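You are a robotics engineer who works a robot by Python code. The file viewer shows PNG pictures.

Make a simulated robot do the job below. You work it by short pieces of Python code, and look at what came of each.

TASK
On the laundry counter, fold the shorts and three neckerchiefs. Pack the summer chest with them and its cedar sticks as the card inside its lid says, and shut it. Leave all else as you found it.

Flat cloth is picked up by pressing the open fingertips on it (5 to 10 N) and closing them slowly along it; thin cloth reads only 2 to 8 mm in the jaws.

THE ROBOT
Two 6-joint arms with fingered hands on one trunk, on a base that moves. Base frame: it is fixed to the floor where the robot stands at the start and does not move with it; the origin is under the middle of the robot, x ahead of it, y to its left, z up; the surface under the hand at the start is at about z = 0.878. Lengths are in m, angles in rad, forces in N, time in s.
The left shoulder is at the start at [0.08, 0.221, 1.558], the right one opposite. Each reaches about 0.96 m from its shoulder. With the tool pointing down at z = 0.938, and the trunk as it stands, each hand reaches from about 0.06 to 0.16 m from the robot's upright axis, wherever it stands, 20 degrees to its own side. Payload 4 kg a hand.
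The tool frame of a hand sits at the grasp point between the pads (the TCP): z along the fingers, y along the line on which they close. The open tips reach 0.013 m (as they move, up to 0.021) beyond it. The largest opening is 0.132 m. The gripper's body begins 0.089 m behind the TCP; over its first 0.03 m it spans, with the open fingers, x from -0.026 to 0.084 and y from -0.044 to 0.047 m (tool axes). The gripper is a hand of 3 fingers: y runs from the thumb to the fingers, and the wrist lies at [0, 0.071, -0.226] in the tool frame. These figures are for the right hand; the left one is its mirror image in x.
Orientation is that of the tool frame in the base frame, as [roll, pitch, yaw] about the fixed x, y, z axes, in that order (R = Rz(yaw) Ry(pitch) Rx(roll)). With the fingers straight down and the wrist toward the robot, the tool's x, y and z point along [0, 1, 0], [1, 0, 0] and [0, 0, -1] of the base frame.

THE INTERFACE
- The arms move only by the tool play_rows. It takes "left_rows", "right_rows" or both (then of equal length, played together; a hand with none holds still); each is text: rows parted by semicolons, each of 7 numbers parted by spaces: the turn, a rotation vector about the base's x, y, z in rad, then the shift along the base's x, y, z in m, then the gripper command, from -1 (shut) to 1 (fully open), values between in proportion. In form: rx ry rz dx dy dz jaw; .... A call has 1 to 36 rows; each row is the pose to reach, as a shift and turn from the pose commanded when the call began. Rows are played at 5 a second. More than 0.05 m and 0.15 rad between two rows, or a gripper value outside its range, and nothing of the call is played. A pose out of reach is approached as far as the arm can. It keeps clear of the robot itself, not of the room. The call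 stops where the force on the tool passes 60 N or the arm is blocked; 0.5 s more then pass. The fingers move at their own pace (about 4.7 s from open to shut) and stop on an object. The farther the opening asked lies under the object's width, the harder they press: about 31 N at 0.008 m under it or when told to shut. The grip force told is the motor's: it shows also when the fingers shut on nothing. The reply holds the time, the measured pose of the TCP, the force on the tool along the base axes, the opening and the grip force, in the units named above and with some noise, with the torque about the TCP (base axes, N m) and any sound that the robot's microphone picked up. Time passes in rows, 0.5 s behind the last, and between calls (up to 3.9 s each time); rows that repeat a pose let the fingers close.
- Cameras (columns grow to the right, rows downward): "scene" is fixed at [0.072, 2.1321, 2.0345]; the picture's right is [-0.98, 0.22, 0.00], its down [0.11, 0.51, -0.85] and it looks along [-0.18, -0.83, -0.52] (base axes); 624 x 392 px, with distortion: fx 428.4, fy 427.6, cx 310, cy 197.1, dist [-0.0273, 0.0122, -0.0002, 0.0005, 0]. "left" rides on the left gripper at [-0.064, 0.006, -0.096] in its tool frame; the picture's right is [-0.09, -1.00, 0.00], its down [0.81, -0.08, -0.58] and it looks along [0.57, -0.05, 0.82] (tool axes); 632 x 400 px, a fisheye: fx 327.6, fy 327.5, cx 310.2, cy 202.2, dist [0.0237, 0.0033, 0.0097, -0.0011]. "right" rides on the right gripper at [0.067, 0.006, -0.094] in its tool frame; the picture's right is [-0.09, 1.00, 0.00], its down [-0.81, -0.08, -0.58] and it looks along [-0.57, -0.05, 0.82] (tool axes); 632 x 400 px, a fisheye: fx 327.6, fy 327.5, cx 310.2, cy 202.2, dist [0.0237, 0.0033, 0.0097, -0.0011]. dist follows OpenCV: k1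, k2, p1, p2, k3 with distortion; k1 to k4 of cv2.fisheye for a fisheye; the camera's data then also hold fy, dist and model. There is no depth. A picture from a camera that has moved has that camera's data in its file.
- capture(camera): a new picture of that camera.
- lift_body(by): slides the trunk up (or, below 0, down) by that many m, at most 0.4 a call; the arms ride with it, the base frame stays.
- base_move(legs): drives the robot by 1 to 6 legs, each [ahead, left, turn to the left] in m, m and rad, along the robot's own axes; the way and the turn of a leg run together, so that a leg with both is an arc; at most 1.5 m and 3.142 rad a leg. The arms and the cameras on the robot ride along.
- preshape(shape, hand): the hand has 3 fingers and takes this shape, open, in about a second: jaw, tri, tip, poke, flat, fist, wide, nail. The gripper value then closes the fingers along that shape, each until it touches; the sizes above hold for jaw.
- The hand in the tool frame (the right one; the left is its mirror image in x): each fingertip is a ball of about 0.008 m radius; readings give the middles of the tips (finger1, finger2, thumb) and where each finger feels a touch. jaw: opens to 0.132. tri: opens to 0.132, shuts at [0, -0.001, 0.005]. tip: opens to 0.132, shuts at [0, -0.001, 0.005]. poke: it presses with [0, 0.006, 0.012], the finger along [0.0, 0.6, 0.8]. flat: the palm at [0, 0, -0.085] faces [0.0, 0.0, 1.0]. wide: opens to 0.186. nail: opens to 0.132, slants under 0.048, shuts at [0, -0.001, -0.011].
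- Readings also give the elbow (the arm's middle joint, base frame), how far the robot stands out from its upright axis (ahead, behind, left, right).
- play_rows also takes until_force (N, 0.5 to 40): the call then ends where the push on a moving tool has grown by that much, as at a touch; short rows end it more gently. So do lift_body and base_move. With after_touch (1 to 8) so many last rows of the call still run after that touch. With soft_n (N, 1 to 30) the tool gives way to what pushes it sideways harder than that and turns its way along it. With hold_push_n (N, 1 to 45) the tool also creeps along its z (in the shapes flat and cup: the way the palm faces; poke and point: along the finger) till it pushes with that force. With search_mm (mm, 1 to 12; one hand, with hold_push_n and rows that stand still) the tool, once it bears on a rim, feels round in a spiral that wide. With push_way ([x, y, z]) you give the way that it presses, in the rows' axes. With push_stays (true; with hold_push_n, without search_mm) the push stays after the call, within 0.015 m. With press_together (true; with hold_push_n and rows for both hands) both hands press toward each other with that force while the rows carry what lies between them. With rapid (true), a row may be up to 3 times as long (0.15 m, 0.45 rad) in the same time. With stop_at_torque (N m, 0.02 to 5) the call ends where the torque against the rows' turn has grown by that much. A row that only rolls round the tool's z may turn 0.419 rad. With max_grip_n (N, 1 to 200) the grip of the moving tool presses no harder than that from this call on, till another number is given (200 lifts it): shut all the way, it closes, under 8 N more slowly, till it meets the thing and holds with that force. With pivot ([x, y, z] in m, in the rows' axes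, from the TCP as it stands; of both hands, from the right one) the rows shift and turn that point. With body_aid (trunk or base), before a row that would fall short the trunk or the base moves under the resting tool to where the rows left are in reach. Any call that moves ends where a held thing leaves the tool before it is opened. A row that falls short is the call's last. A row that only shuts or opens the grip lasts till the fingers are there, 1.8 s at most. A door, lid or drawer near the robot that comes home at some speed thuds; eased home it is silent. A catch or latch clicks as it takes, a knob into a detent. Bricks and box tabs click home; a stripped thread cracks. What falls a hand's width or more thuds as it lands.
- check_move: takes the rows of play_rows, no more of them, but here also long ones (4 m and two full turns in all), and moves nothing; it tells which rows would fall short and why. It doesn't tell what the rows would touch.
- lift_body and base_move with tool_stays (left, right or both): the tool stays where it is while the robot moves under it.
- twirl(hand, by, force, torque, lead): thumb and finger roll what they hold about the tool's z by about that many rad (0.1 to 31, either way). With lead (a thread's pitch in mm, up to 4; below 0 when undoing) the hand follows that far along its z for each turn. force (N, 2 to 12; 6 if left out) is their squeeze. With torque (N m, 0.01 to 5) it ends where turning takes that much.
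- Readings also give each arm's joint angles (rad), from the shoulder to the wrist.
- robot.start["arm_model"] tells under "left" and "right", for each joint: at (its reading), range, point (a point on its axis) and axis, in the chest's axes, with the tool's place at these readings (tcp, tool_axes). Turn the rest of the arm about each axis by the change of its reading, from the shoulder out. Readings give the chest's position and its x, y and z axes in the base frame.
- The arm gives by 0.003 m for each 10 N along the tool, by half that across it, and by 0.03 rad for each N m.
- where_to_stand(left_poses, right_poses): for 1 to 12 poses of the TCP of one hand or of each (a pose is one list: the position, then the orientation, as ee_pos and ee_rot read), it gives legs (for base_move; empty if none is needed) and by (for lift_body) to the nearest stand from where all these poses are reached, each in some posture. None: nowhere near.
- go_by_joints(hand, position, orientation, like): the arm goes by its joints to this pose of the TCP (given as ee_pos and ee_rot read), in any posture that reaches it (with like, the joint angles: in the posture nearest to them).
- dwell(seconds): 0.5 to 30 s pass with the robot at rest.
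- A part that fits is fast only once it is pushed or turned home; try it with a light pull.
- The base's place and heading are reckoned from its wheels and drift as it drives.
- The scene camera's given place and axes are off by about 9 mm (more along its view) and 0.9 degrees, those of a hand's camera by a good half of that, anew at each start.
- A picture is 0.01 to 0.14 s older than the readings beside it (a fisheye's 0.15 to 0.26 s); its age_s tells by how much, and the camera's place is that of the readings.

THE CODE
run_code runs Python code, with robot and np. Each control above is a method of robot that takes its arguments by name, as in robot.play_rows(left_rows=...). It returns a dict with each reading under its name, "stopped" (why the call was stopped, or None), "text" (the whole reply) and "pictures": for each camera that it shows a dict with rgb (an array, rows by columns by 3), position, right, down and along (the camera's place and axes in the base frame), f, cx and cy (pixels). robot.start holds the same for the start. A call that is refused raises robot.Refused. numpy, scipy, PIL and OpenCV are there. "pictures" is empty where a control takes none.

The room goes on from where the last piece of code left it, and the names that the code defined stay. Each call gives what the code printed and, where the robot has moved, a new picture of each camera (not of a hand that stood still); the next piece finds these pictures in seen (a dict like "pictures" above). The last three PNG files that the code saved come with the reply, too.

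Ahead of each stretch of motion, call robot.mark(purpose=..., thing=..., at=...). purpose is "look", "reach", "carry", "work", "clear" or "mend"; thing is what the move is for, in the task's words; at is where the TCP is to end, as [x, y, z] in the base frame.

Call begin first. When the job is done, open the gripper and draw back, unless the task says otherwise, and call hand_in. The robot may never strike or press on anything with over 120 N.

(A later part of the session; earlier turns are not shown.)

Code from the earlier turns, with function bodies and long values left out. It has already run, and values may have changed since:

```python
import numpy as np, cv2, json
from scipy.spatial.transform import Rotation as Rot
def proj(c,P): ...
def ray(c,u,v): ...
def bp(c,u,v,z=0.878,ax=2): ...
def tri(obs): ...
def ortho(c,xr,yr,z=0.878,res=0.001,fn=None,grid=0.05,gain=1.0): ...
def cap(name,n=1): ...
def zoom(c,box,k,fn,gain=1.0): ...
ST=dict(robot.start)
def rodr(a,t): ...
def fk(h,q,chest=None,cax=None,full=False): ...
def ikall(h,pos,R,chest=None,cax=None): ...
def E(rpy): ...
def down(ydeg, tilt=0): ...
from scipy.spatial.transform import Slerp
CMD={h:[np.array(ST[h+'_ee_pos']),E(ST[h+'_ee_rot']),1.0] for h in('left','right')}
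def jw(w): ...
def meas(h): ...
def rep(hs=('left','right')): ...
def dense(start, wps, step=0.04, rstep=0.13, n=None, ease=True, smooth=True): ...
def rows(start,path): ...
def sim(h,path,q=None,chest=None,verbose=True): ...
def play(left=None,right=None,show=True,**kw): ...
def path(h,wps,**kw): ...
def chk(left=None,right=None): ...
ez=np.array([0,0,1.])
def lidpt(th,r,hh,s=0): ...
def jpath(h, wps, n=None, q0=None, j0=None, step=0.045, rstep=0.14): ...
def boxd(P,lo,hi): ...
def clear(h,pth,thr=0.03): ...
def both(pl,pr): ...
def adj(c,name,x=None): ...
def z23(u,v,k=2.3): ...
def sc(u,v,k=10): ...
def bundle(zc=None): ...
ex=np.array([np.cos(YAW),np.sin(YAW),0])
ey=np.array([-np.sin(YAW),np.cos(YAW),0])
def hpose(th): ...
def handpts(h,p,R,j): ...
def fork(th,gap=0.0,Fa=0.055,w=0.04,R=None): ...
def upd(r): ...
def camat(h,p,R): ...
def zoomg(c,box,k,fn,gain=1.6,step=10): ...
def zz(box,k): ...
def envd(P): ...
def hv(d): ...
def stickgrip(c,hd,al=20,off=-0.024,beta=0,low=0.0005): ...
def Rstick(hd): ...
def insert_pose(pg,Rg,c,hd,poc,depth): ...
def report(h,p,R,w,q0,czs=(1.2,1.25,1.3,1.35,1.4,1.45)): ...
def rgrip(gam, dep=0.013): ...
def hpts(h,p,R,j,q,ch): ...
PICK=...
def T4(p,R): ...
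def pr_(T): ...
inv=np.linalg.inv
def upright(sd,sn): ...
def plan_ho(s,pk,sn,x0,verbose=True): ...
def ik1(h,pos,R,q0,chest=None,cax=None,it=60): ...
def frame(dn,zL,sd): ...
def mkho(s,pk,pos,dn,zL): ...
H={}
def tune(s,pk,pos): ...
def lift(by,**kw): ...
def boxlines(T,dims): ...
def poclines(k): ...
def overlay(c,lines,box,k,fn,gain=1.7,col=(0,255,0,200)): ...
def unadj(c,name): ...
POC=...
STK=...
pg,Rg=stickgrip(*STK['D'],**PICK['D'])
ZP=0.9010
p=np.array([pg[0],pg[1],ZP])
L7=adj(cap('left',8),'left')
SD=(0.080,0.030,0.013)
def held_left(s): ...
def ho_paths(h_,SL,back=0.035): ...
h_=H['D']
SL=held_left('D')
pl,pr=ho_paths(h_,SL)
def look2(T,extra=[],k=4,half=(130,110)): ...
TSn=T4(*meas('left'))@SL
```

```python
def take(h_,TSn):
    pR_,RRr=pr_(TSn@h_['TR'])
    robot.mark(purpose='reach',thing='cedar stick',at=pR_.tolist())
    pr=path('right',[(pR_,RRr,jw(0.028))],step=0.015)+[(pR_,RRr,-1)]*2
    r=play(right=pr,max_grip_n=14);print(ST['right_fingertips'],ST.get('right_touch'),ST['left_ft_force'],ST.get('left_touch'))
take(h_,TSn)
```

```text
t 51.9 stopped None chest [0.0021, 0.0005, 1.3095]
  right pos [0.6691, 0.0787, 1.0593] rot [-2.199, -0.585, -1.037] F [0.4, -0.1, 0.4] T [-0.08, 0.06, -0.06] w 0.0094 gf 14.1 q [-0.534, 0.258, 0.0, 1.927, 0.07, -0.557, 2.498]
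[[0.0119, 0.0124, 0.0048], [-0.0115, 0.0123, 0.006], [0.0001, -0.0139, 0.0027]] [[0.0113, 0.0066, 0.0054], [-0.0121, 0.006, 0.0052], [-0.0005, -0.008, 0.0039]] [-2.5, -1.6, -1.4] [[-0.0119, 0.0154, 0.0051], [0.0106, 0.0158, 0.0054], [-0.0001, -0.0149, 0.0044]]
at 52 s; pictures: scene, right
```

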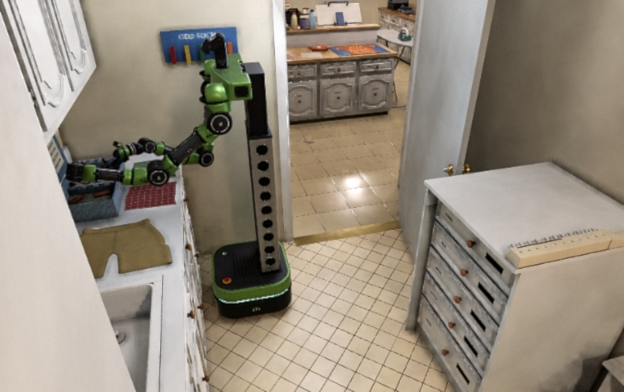

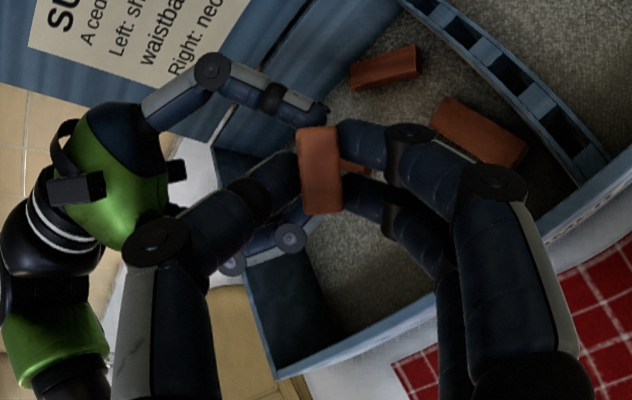

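```python
SD=(0.080,0.030,0.0135)
def held_right(TSn):
    S=inv(T4(*meas('right')))@TSn;f=np.array(ST['right_fingertips']);ym=((f[0,1]+f[1,1])/2+f[2,1])/2
    print('centre y',S[1,3],'fingers',ym,'normal',S[:3,2]);S[1,3]+=0.7*(ym-S[1,3]);return S
def to_pocket(h_,SR,hover=0.010,lend=None):
    TU=T4(POC[h_['pk']]+ez*(0.04+hover),upright(h_['sd'],1));pe,Re=pr_(TU@inv(SR))
    p,R,j=CMD['left'];pl=[(p,R,jw(0.038)),(p,R,jw(0.044))]
    lw=[(p-0.04*R[:,2],R,jw(0.044))]+([lend] if lend else [(p-0.075*R[:,2],R,jw(0.044))])
    pl+=dense(pl[-1],lw,step=0.03)
    p,R,j=CMD['right'];mid=Slerp([0,1],Rot.from_matrix([R,Re]))(0.75).as_matrix()
    pr=[(p,R,j)]*3+path('right',[(pe+[0.002,0.012,0.03],mid,j),(pe,Re,j)],step=0.03,rstep=0.12)
    clear('left',pl);clear('right',pr);both(pl,pr);return pl,pr
SR=held_right(TSn);pl,pr=to_pocket(h_,SR)
robot.mark(purpose='carry',thing='cedar stick',at=pr[-1][0].tolist())
r=play(left=pl,right=pr);print(ST.get('right_touch'))
TSn=T4(*meas('right'))@SR;cl,cr=look2(TSn,poclines(h_['pk']),k=5,half=(110,100))
```

```text
centre y -0.0006605988388097561 fingers -0.0007749999999999996 normal [ 0.    -1.     0.001]
left n 6 bad rows [] maxerr 0.0002 max dq 0.05 qend [ 0.2   1.01  0.87  1.26 -1.61  2.66] q5 range -1.61 -1.54 wrist [0.72 0.3  1.16] [0.74 0.35 1.21]
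   near: {}
right n 13 bad rows [] maxerr 0.0001 max dq 0.16 qend [-0.26  0.59  1.69  0.61 -1.72  1.92] q5 range -1.72 -0.56 wrist [ 0.46 -0.09  1.12] [0.59 0.   1.22]
   near: {'chest': (0.025, 'f2', 12)}
   arms apart: (0.022, 0, (np.int64(0), np.int64(1)))
t 55.8 stopped None chest [0.0025, 0.0005, 1.3095]
  left pos [0.728, 0.1553, 1.0799] rot [-2.689, -0.731, -2.593] F [-2.5, -1.8, -1.9] T [-0.01, -0.22, 0.23] w 0.0442 gf 0.0 q [0.199, 0.998, 0.0, 0.892, 1.26, -1.611, 2.667]
  right pos [0.6678, -0.0106, 1.0046] rot [-3.136, -0.387, 0.042] F [-0.1, 0.2, 0.7] T [-0.06, 0.03, -0.01] w 0.0094 gf 13.9 q [-0.262, 0.585, 0.0, 1.705, 0.611, -1.717, 1.92]
[[0.0112, 0.0066, 0.0048], [-0.0119, 0.006, 0.0067], [0.0001, -0.0084, 0.0035]]
at 56 s; pictures: scene, right, left, a.png, b.png
```

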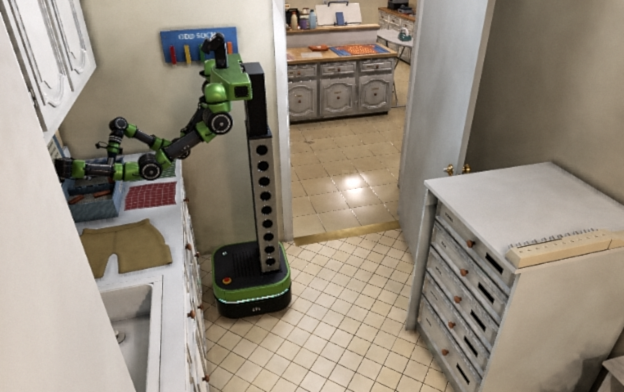

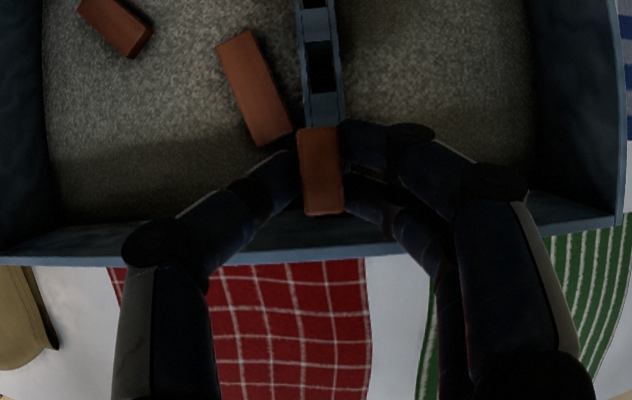

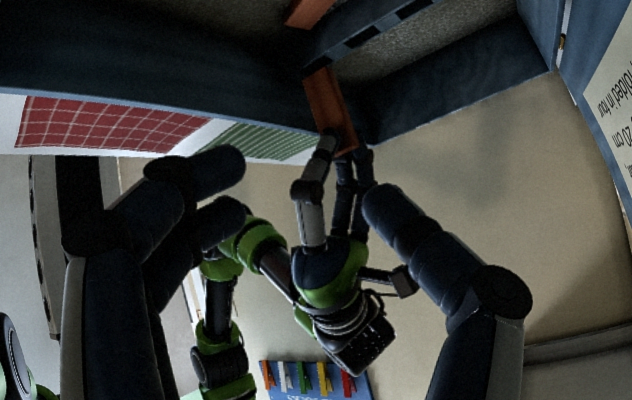

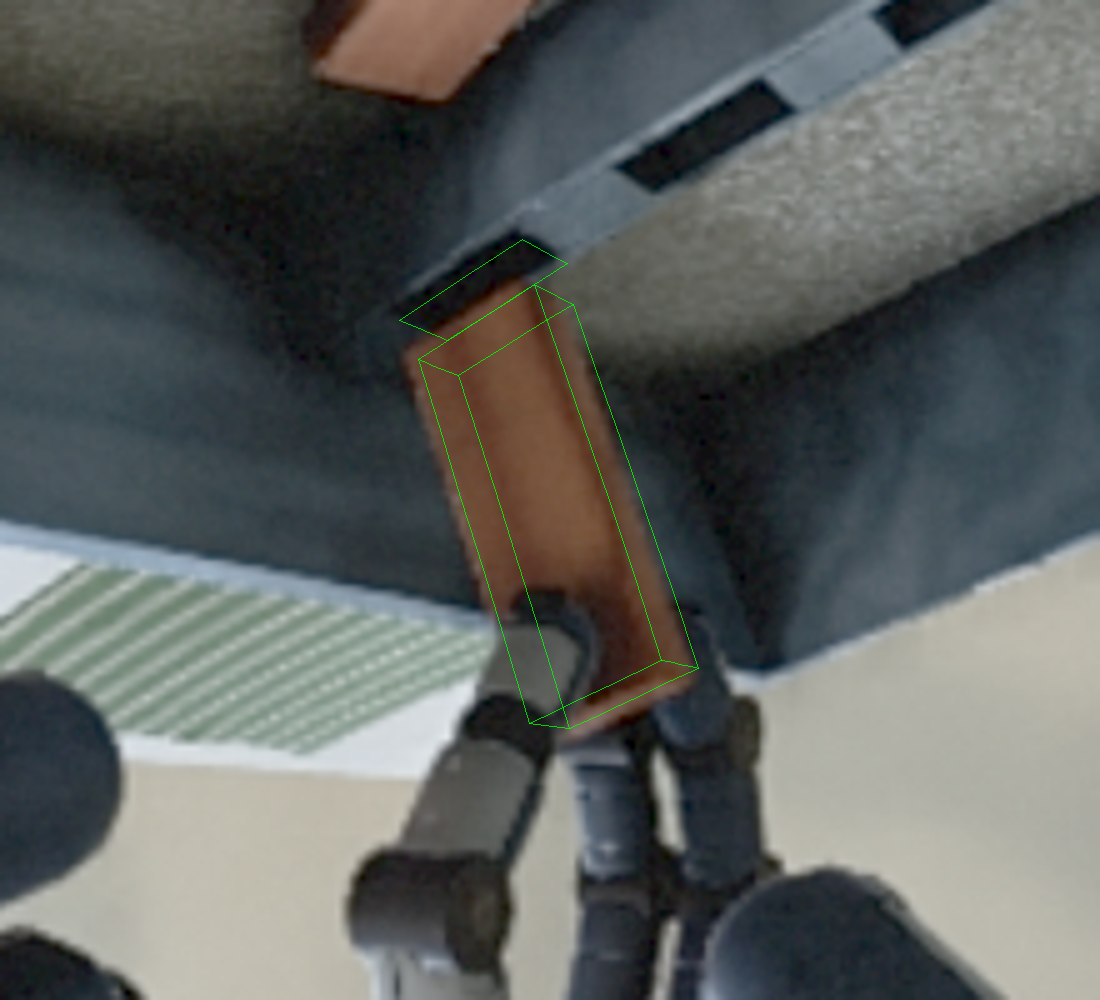

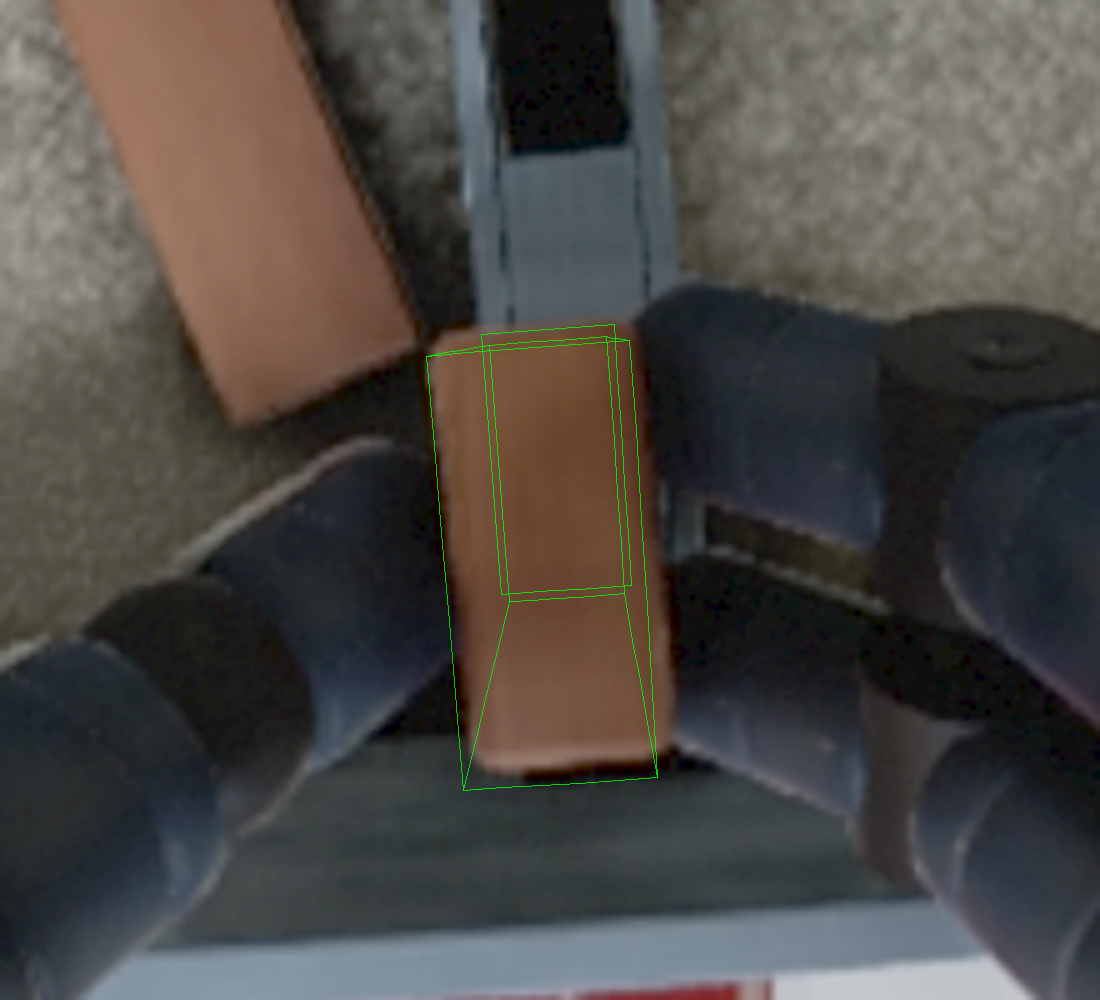

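```python
def insert(dx,dy,depth=0.052):
    p,R,j=CMD['right'];p1=p+ex*dx+ey*dy
    pr=[(p1-ez*0.003,R,j)]+[(p1-ez*d,R,j) for d in np.arange(0.006,depth,0.004)]
    robot.mark(purpose='carry',thing='cedar stick',at=pr[-1][0].tolist())
    r=play(right=pr,until_force=4);print('went down',p[2]-ST['right_ee_pos'][2],ST.get('right_touch'))
    T=T4(*meas('right'))@SR;print('stick bottom z',T[2,3]-0.04);return T
TSn=insert(0.001,-0.0022)
cl,cr=look2(TSn,poclines(h_['pk']),k=5,half=(110,100))
```

```text
t 59.2 stopped stopped in row 13 (right hand): the force on the tool changed by as much as was asked; the commanded pose now lies on the row's line, as far along as the tool got chest [0.0023, 0.0005, 1.3094]
  right pos [0.6687, -0.0129, 0.9591] rot [-3.138, -0.387, 0.042] F [-0.1, 0.4, 0.8] T [-0.07, -0.04, -0.04] w 0.0094 gf 13.6 q [-0.257, 0.522, 0.0, 1.662, 0.607, -1.632, 1.855]
went down 0.045927587666271585 [[0.0124, 0.0057, 0.0053], [-0.0122, 0.0062, 0.0052], [0.0004, -0.0079, 0.0038]]
stick bottom z 0.8880728783009568
at 59 s; pictures: scene, right, a.png, b.png
```

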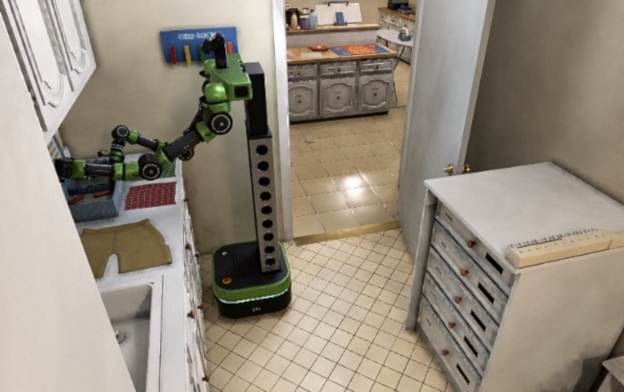

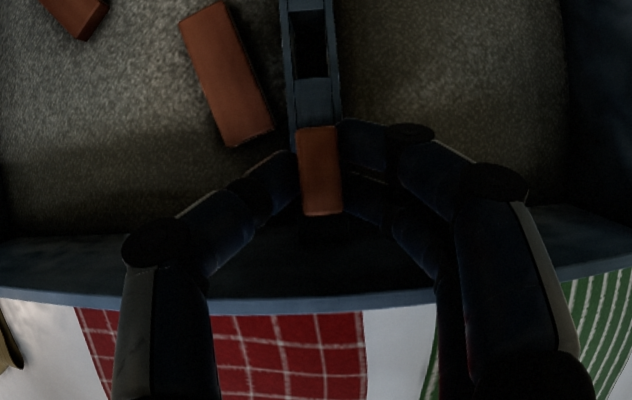

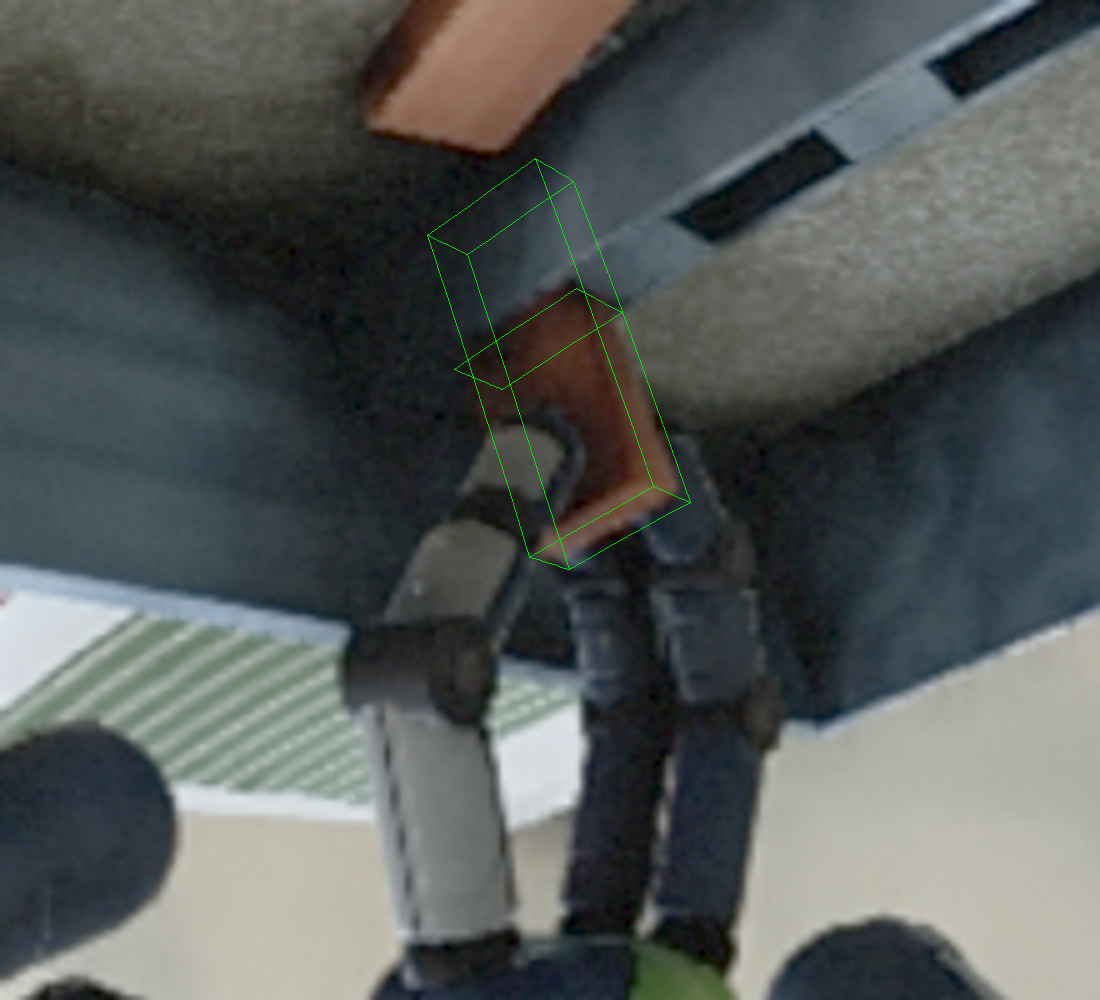

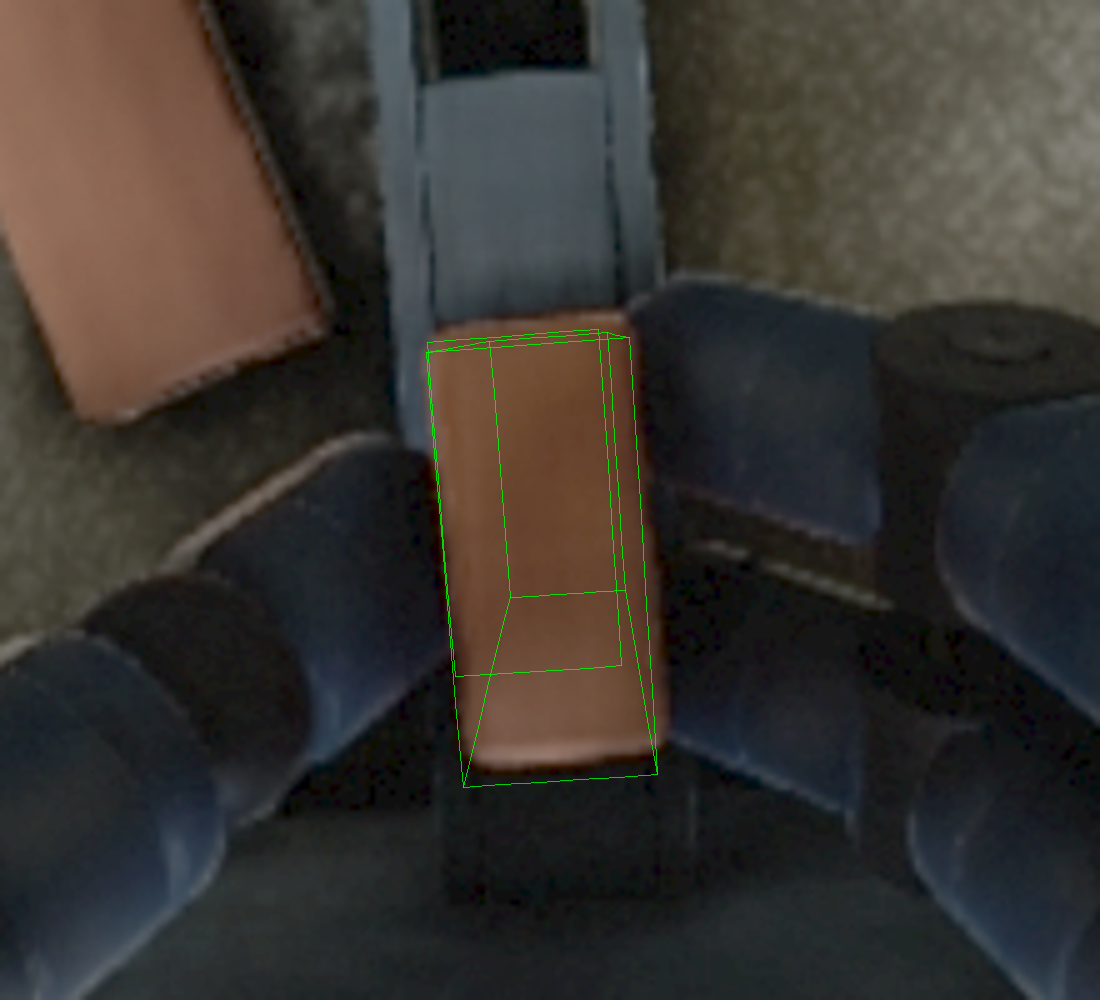

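```python
POC={k:v+ey*(-0.0022)+ex*0.001 for k,v in POC.items()}
def pickpose(s):
    c,hd=STK[s];kw=dict(PICK[s]);sh=kw.pop('shift',0)
    p,R=stickgrip(c,hd,**kw);p=p+R[:,1]*sh;p[2]+=ZP-0.9020;return p,R
PICK['B']=dict(al=0,off=0.023,shift=0.0015);PICK['C']=dict(al=0,off=0.022);PICK['A']=dict(al=4,off=-0.021)
def nextpick(s,wait):
    h_=H[s];pg,Rg=pickpose(s);p,R,j=CMD['right'];Rw=(h_['T']@h_['TR'])[:3,:3]
    pr=[(p,R,jw(0.02)),(p,R,jw(0.028))]
    pr+=dense(pr[-1],[(p-0.03*R[:,2]+[0,0,0.008],R,jw(0.032)),(wait,Rw,jw(0.032))],step=0.04)
    p,R,j=CMD['left']
    pl=jpath('left',[(pg+[0,0.015,0.12],Slerp([0,1],Rot.from_matrix([R,Rg]))(0.75).as_matrix(),jw(0.04)),(pg+[0,0,0.045],Rg,jw(0.038))],step=0.035)
    pl=[(p,R,j)]*max(4,len(pr)-len(pl)+1)+pl
    clear('left',pl);clear('right',pr);both(pl,pr);return pl,pr,pg,Rg
pl,pr,pg,Rg=nextpick('B',np.array([0.63,-0.10,1.10]))
```

```text
left n 14 bad rows [] maxerr 0.0001 max dq 0.09 qend [-0.16  0.87  1.04  0.6  -1.53  2.16] q5 range -1.63 -1.53 wrist [0.72 0.12 1.17] [0.75 0.35 1.24]
   near: {'div': (0.021, 'th', 13)}
right n 13 bad rows [] maxerr 0.0000 max dq 0.15 qend [-0.13  0.07  2.28  0.65 -0.78  2.06] q5 range -1.69 -0.78 wrist [ 0.41 -0.18  1.15] [ 0.59 -0.09  1.22]
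   near: {'chest': (0.008, 'd2', 2), 'div': (0.021, 'f2', 0)}
   arms apart: (0.129, 7, (np.int64(2), np.int64(2)))
at 59 s; pictures: none, as the robot has not moved
```

```python
robot.mark(purpose='reach',thing='cedar stick',at=pg.tolist())
r=play(left=pl,right=pr)
def lying(s): c,hd=STK[s];return T4(np.array([c[0],c[1],0.8928]),Rstick(hd))
cl,cr=look2(lying('B'),k=4)
```

```text
t 64.2 stopped None chest [0.0019, -0.0001, 1.3095]
  left pos [0.7414, 0.0509, 0.9453] rot [-3.138, -0.005, -2.805] F [-0.5, -0.2, -0.9] T [0.04, -0.11, 0.0] w 0.0377 gf 0.1 q [-0.159, 0.864, 0.0, 1.042, 0.606, -1.534, 2.162]
  right pos [0.6306, -0.099, 1.0995] rot [-2.139, -0.631, -1.077] F [0.5, 0.7, 0.0] T [-0.06, -0.03, -0.11] w 0.0324 gf 0.0 q [-0.138, 0.066, 0.0, 2.279, 0.642, -0.768, 2.059]
at 64 s; pictures: scene, right, left, a.png, b.png
```

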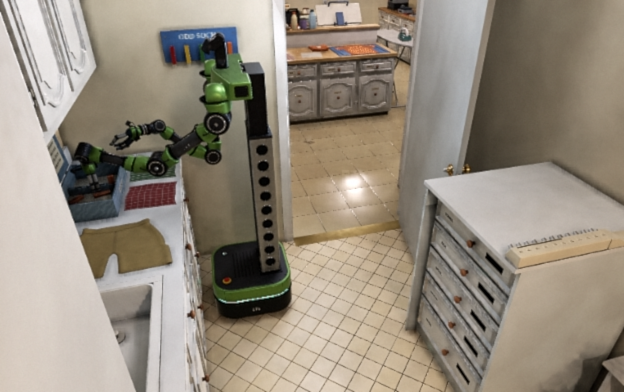

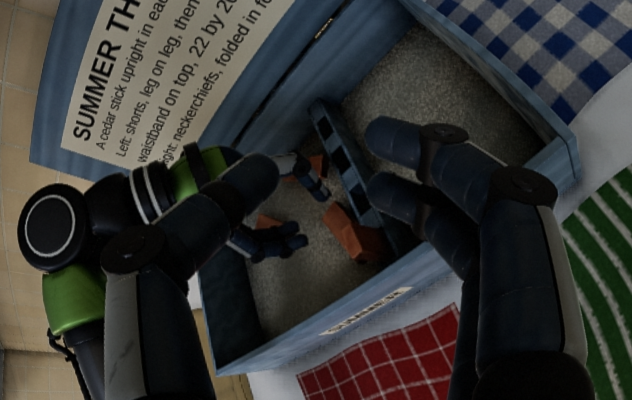

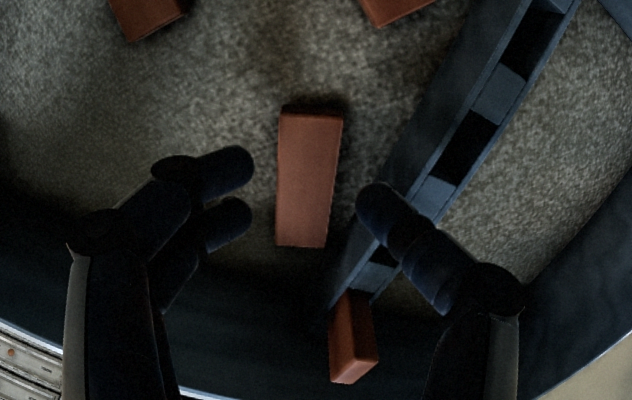

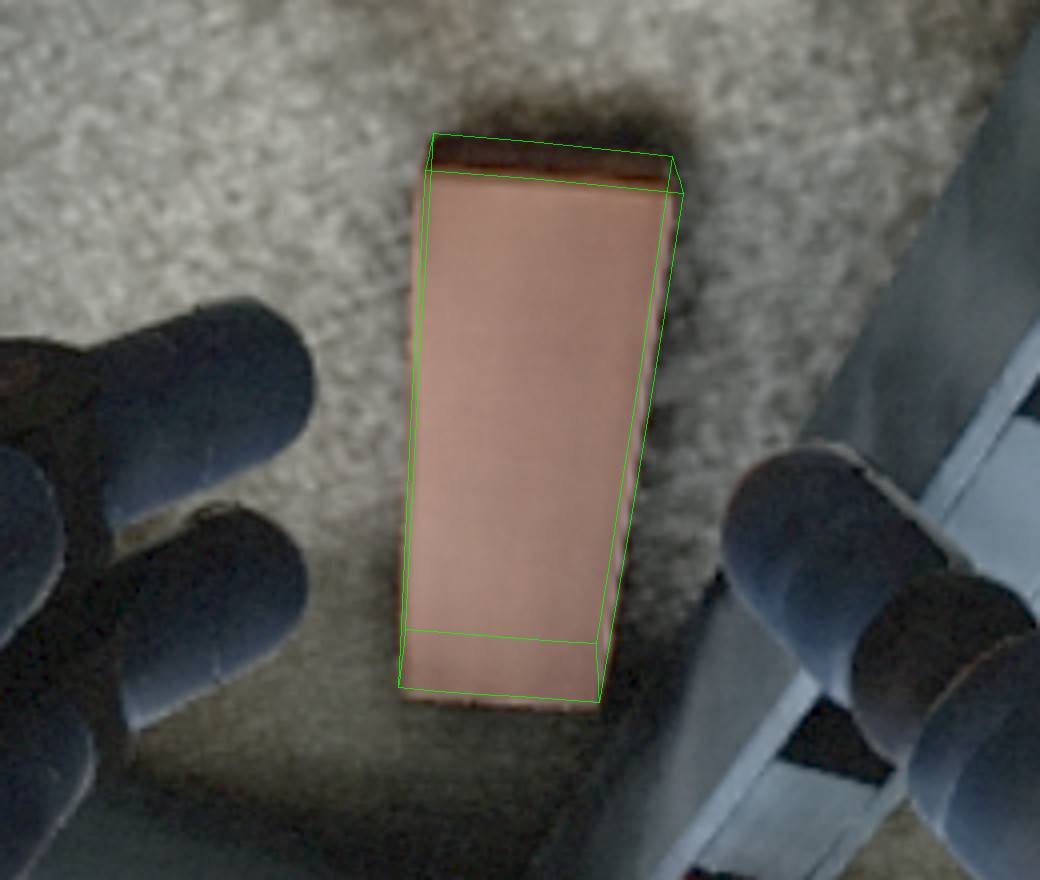

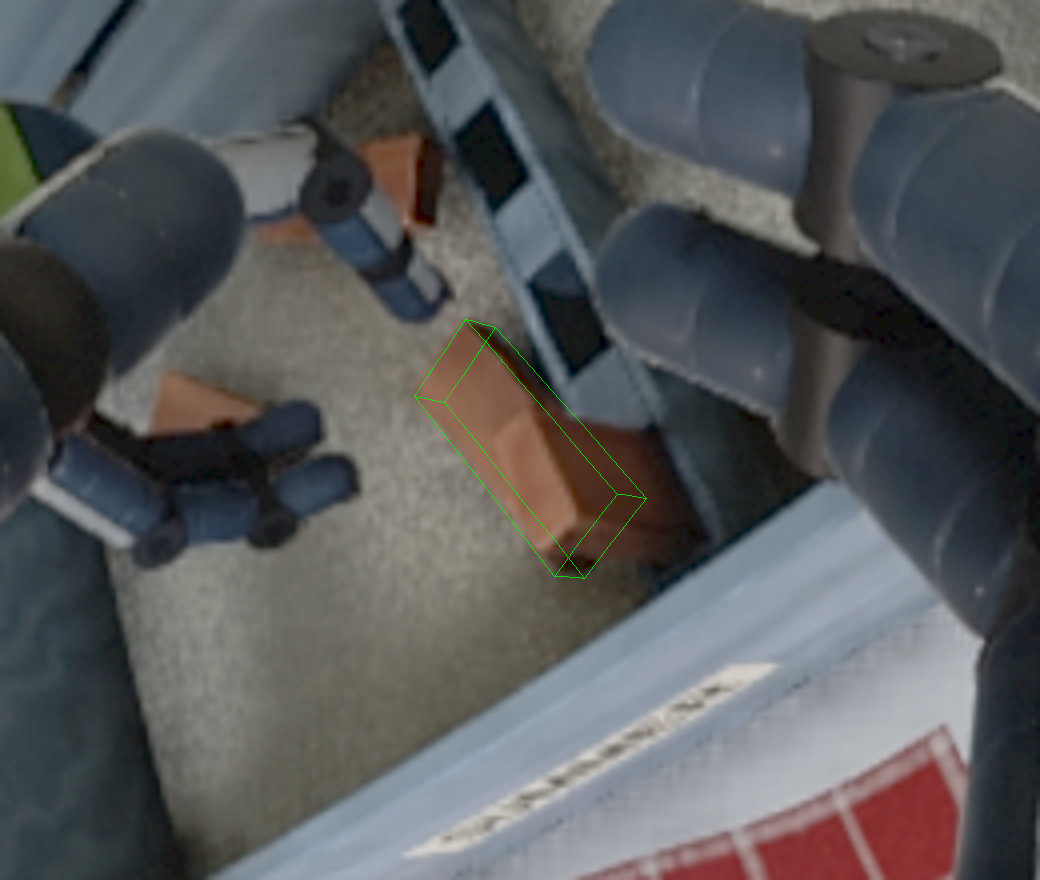

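```python
def pick(pg,Rg,w=0.038):
    j=CMD['left'][2]
    r=play(left=path('left',[(pg,Rg,j)],step=0.005,ease=False),until_force=4)
    p=CMD['left'][0]
    if p[2]>pg[2]+0.0025: print('STOPPED HIGH',ST.get('left_touch'));return False
    p=np.array([pg[0],pg[1],max(p[2],pg[2])])
    r=play(left=[(p,Rg,jw(0.028)),(p,Rg,jw(0.015)),(p,Rg,jw(0.015))],max_grip_n=12);print(ST['left_fingertips'],ST.get('left_touch'))
    return 0.024<ST['left_grip_width']<0.032
ok=pick(pg,Rg)
if ok:
    h_=H['B'];SL=held_left('B');pl,pr=ho_paths(h_,SL)
```

```text
t 66.6 stopped stopped in row 9 (left hand): the force on the tool changed by as much as was asked; the commanded pose now lies on the row's line, as far along as the tool got chest [0.0019, 0.0001, 1.3095]
  left pos [0.7418, 0.0523, 0.9093] rot [-3.138, -0.005, -2.803] F [-0.7, 2.0, -1.3] T [-0.05, -0.14, 0.02] w 0.0384 gf 0.0 q [-0.157, 0.841, 0.0, 0.981, 0.611, -1.466, 2.114]
STOPPED HIGH [None, None, [0.0027, -0.0481, -0.0149]]
at 67 s; pictures: scene, left
```

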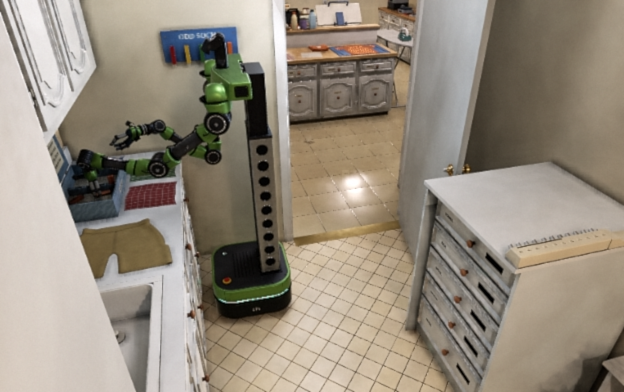

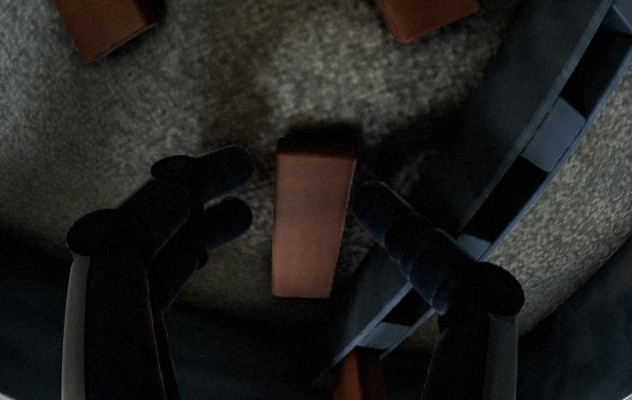

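```python
p=CMD['left'][0];pg2=np.array([p[0],p[1],ZP+0.0005])+Rg[:,1]*0.0032
robot.mark(purpose='mend',thing='cedar stick',at=pg2.tolist())
r=play(left=path('left',[(pg2,Rg,None)],step=0.002,ease=False),until_force=5);print(ST.get('left_touch'))
if ST['left_ee_pos'][2]<ZP+0.003:
    p=CMD['left'][0]
    r=play(left=[(p,Rg,jw(0.028)),(p,Rg,jw(0.015)),(p,Rg,jw(0.015))],max_grip_n=12);print(ST['left_fingertips'],ST.get('left_touch'))
    h_=H['B'];SL=held_left('B');pl,pr=ho_paths(h_,SL)
    cl,cr=look2(T4(*meas('left'))@SL,k=4)
```

```text
t 68.0 stopped stopped in row 4 (left hand): the force on the tool changed by as much as was asked; the commanded pose now lies on the row's line, as far along as the tool got chest [0.0018, 0.0002, 1.3094]
  left pos [0.7414, 0.0534, 0.9082] rot [-3.133, 0.0, -2.801] F [-0.4, 3.2, -0.5] T [-0.09, -0.09, 0.02] w 0.0389 gf 0.0 q [-0.154, 0.831, 0.0, 0.993, 0.613, -1.463, 2.112]
[None, None, [0.0025, -0.0491, -0.0162]]
at 68 s; pictures: scene
```

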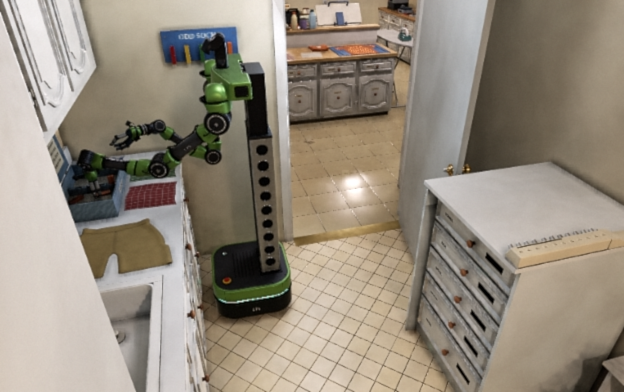

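```python
p=CMD['left'][0].copy();j=CMD['left'][2];dz=p[2]-(ZP+0.0003)
pl=[(p+Rg[:,1]*a_-ez*dz*b_,Rg,j) for a_,b_ in((0.0015,0),(0.003,0.15),(0.0045,0.35),(0.006,0.6),(0.007,0.85),(0.0072,1))]
robot.mark(purpose='mend',thing='cedar stick',at=pl[-1][0].tolist())
r=play(left=pl,until_force=9);print(ST.get('left_touch'))
if ST['left_ee_pos'][2]<ZP+0.003:
    p=CMD['left'][0]
    r=play(left=[(p,Rg,jw(0.028)),(p,Rg,jw(0.015)),(p,Rg,jw(0.015))],max_grip_n=12);print(ST['left_fingertips'],ST.get('left_touch'))
    h_=H['B'];SL=held_left('B')
    cl,cr=look2(T4(*meas('left'))@SL,k=4)
```

```text
t 69.7 stopped None chest [0.0019, -0.0001, 1.3095]
  left pos [0.7392, 0.0587, 0.9008] rot [3.133, 0.0, -2.808] F [-1.4, -0.1, -1.5] T [0.01, -0.27, 0.03] w 0.0393 gf 0.1 q [-0.152, 0.826, 0.0, 0.986, 0.602, -1.466, 2.098]
None
t 70.8 stopped None chest [0.0019, -0.0001, 1.3095]
  left pos [0.7392, 0.0585, 0.9008] rot [3.133, 0.0, -2.808] F [-1.0, -0.4, -1.2] T [0.07, -0.2, 0.03] w 0.0285 gf 12.1 q [-0.152, 0.826, 0.0, 0.986, 0.602, -1.466, 2.098]
[[-0.0122, 0.0214, 0.0056], [0.013, 0.0201, 0.0049], [-0.0002, -0.0213, 0.0032]] [[-0.0123, 0.0151, 0.004], [0.0113, 0.0154, 0.0042], [0.0004, -0.0146, 0.0029]]
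lay [ 0.0233 -0.0093  0.0079] [-1.      0.0033  0.    ] fingers say y -0.00027500000000000094 yaw -2.9531168534872037
at 71 s; pictures: scene, left, a.png, b.png
```

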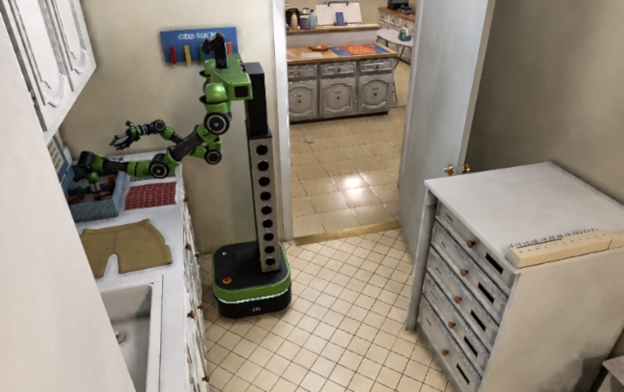

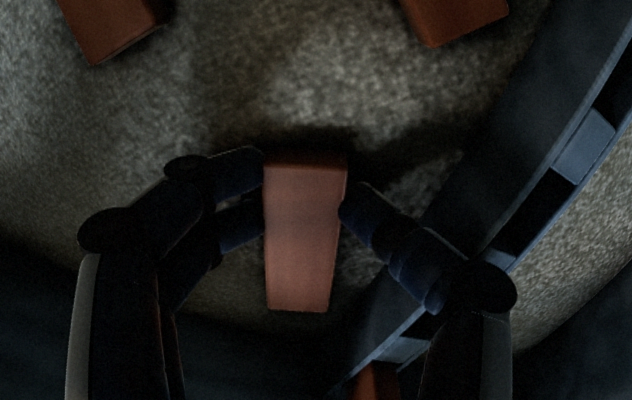

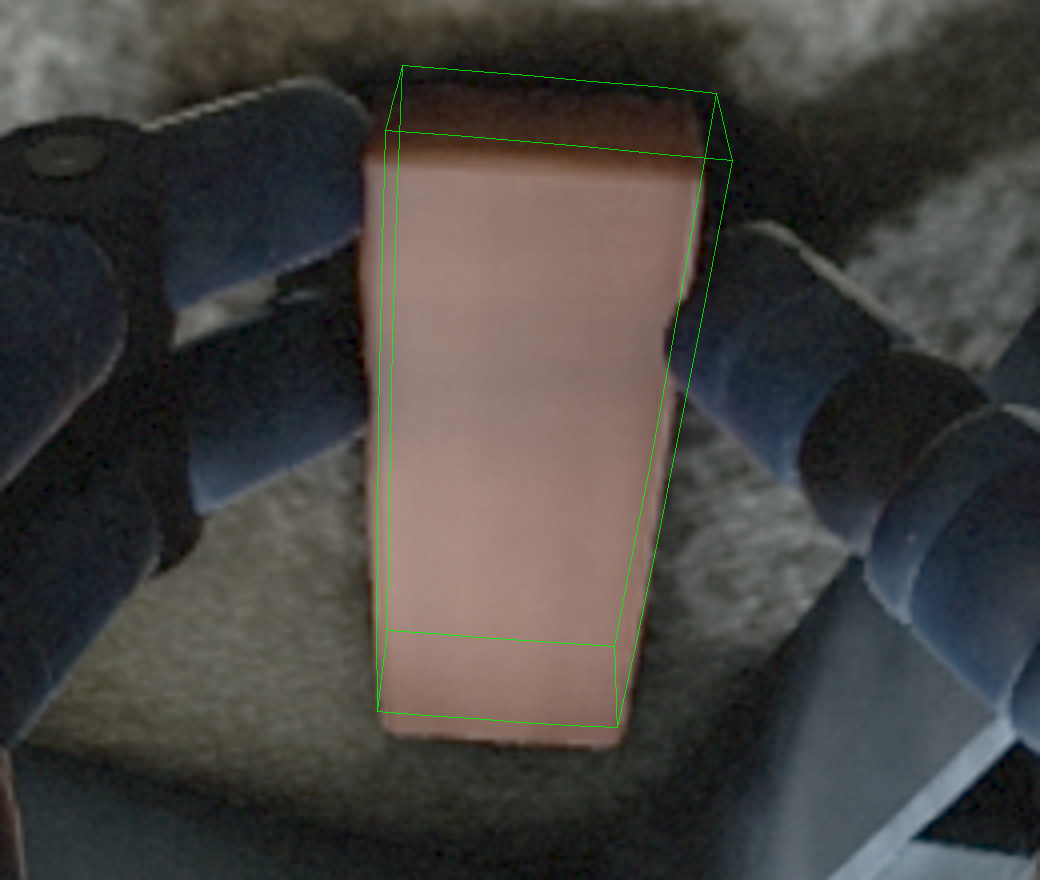

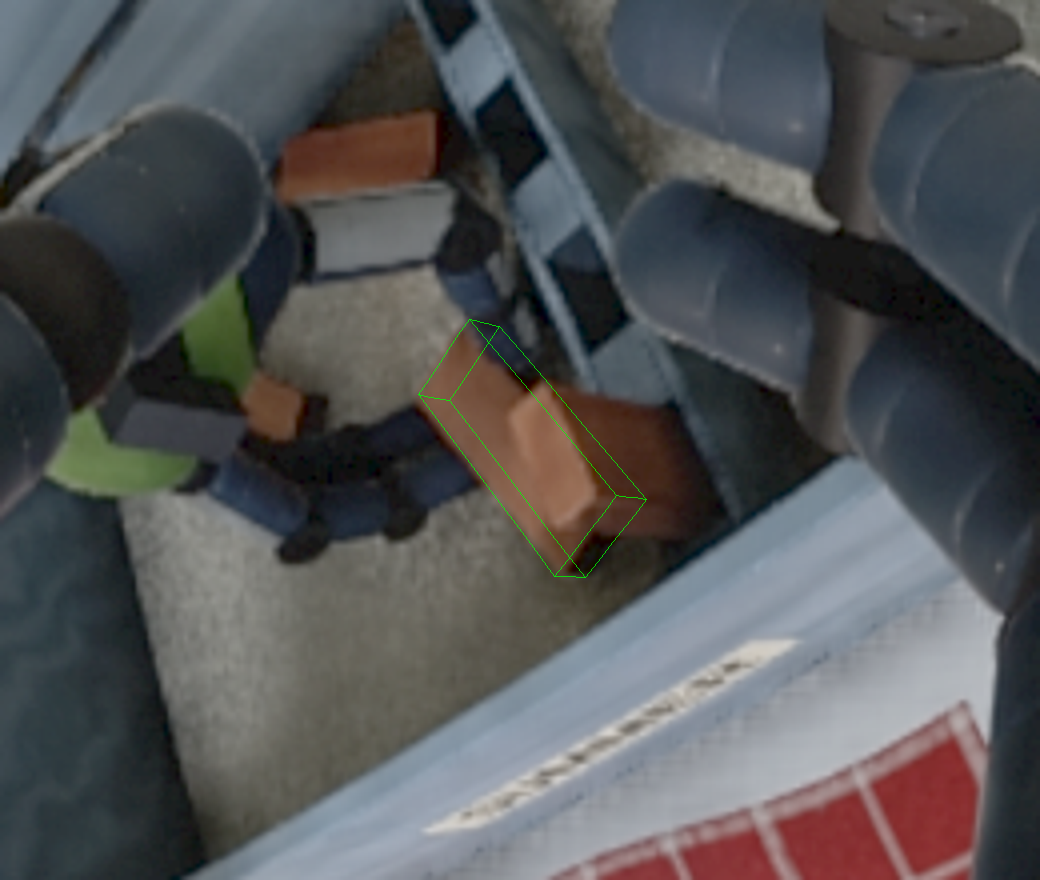

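```python
SL=T4(np.array([0.0255,-0.0007,0.0079]),rodr(ez,np.radians(-1.6))@SL[:3,:3])
pl,pr=ho_paths(h_,SL)
robot.mark(purpose='carry',thing='cedar stick',at=pl[-1][0].tolist())
r=play(left=pl,right=pr);print(ST.get('left_touch'))
TSn=T4(*meas('left'))@SL;cl,cr=look2(TSn)
```

```text
left n 10 bad rows [] maxerr 0.0000 max dq 0.11 qend [ 0.11  0.91  0.92  1.17 -1.45  2.7 ] q5 range -1.56 -1.45 wrist [0.72 0.13 1.14] [0.74 0.29 1.19]
   near: {'counter': (0.028, 'f1', 0), 'div': (0.021, 'dt', 0)}
right n 11 bad rows [] maxerr 0.0000 max dq 0.10 qend [-0.49  0.25  1.96  0.17 -0.55  2.38] q5 range -0.78 -0.55 wrist [ 0.41 -0.18  1.13] [ 0.46 -0.02  1.15]
   near: {}
   arms apart: (0.058, 10, (np.int64(0), np.int64(1)))
t 74.3 stopped None chest [0.0021, 0.0004, 1.3095]
  left pos [0.7354, 0.0958, 1.0272] rot [-2.753, -0.736, -2.471] F [-1.5, -1.6, -2.5] T [-0.03, -0.14, 0.11] w 0.0276 gf 12.7 q [0.105, 0.909, 0.0, 0.93, 1.169, -1.457, 2.698]
  right pos [0.6749, 0.0567, 1.0802] rot [-2.137, -0.629, -1.076] F [0.8, 0.4, 0.1] T [-0.05, -0.02, -0.06] w 0.0324 gf 0.0 q [-0.492, 0.25, 0.0, 1.967, 0.155, -0.541, 2.384]
[[-0.0116, 0.0144, 0.0037], [0.0108, 0.013, 0.0036], [0.0004, -0.0174, 0.0034]]
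at 74 s; pictures: scene, right, left, a.png, b.png
```

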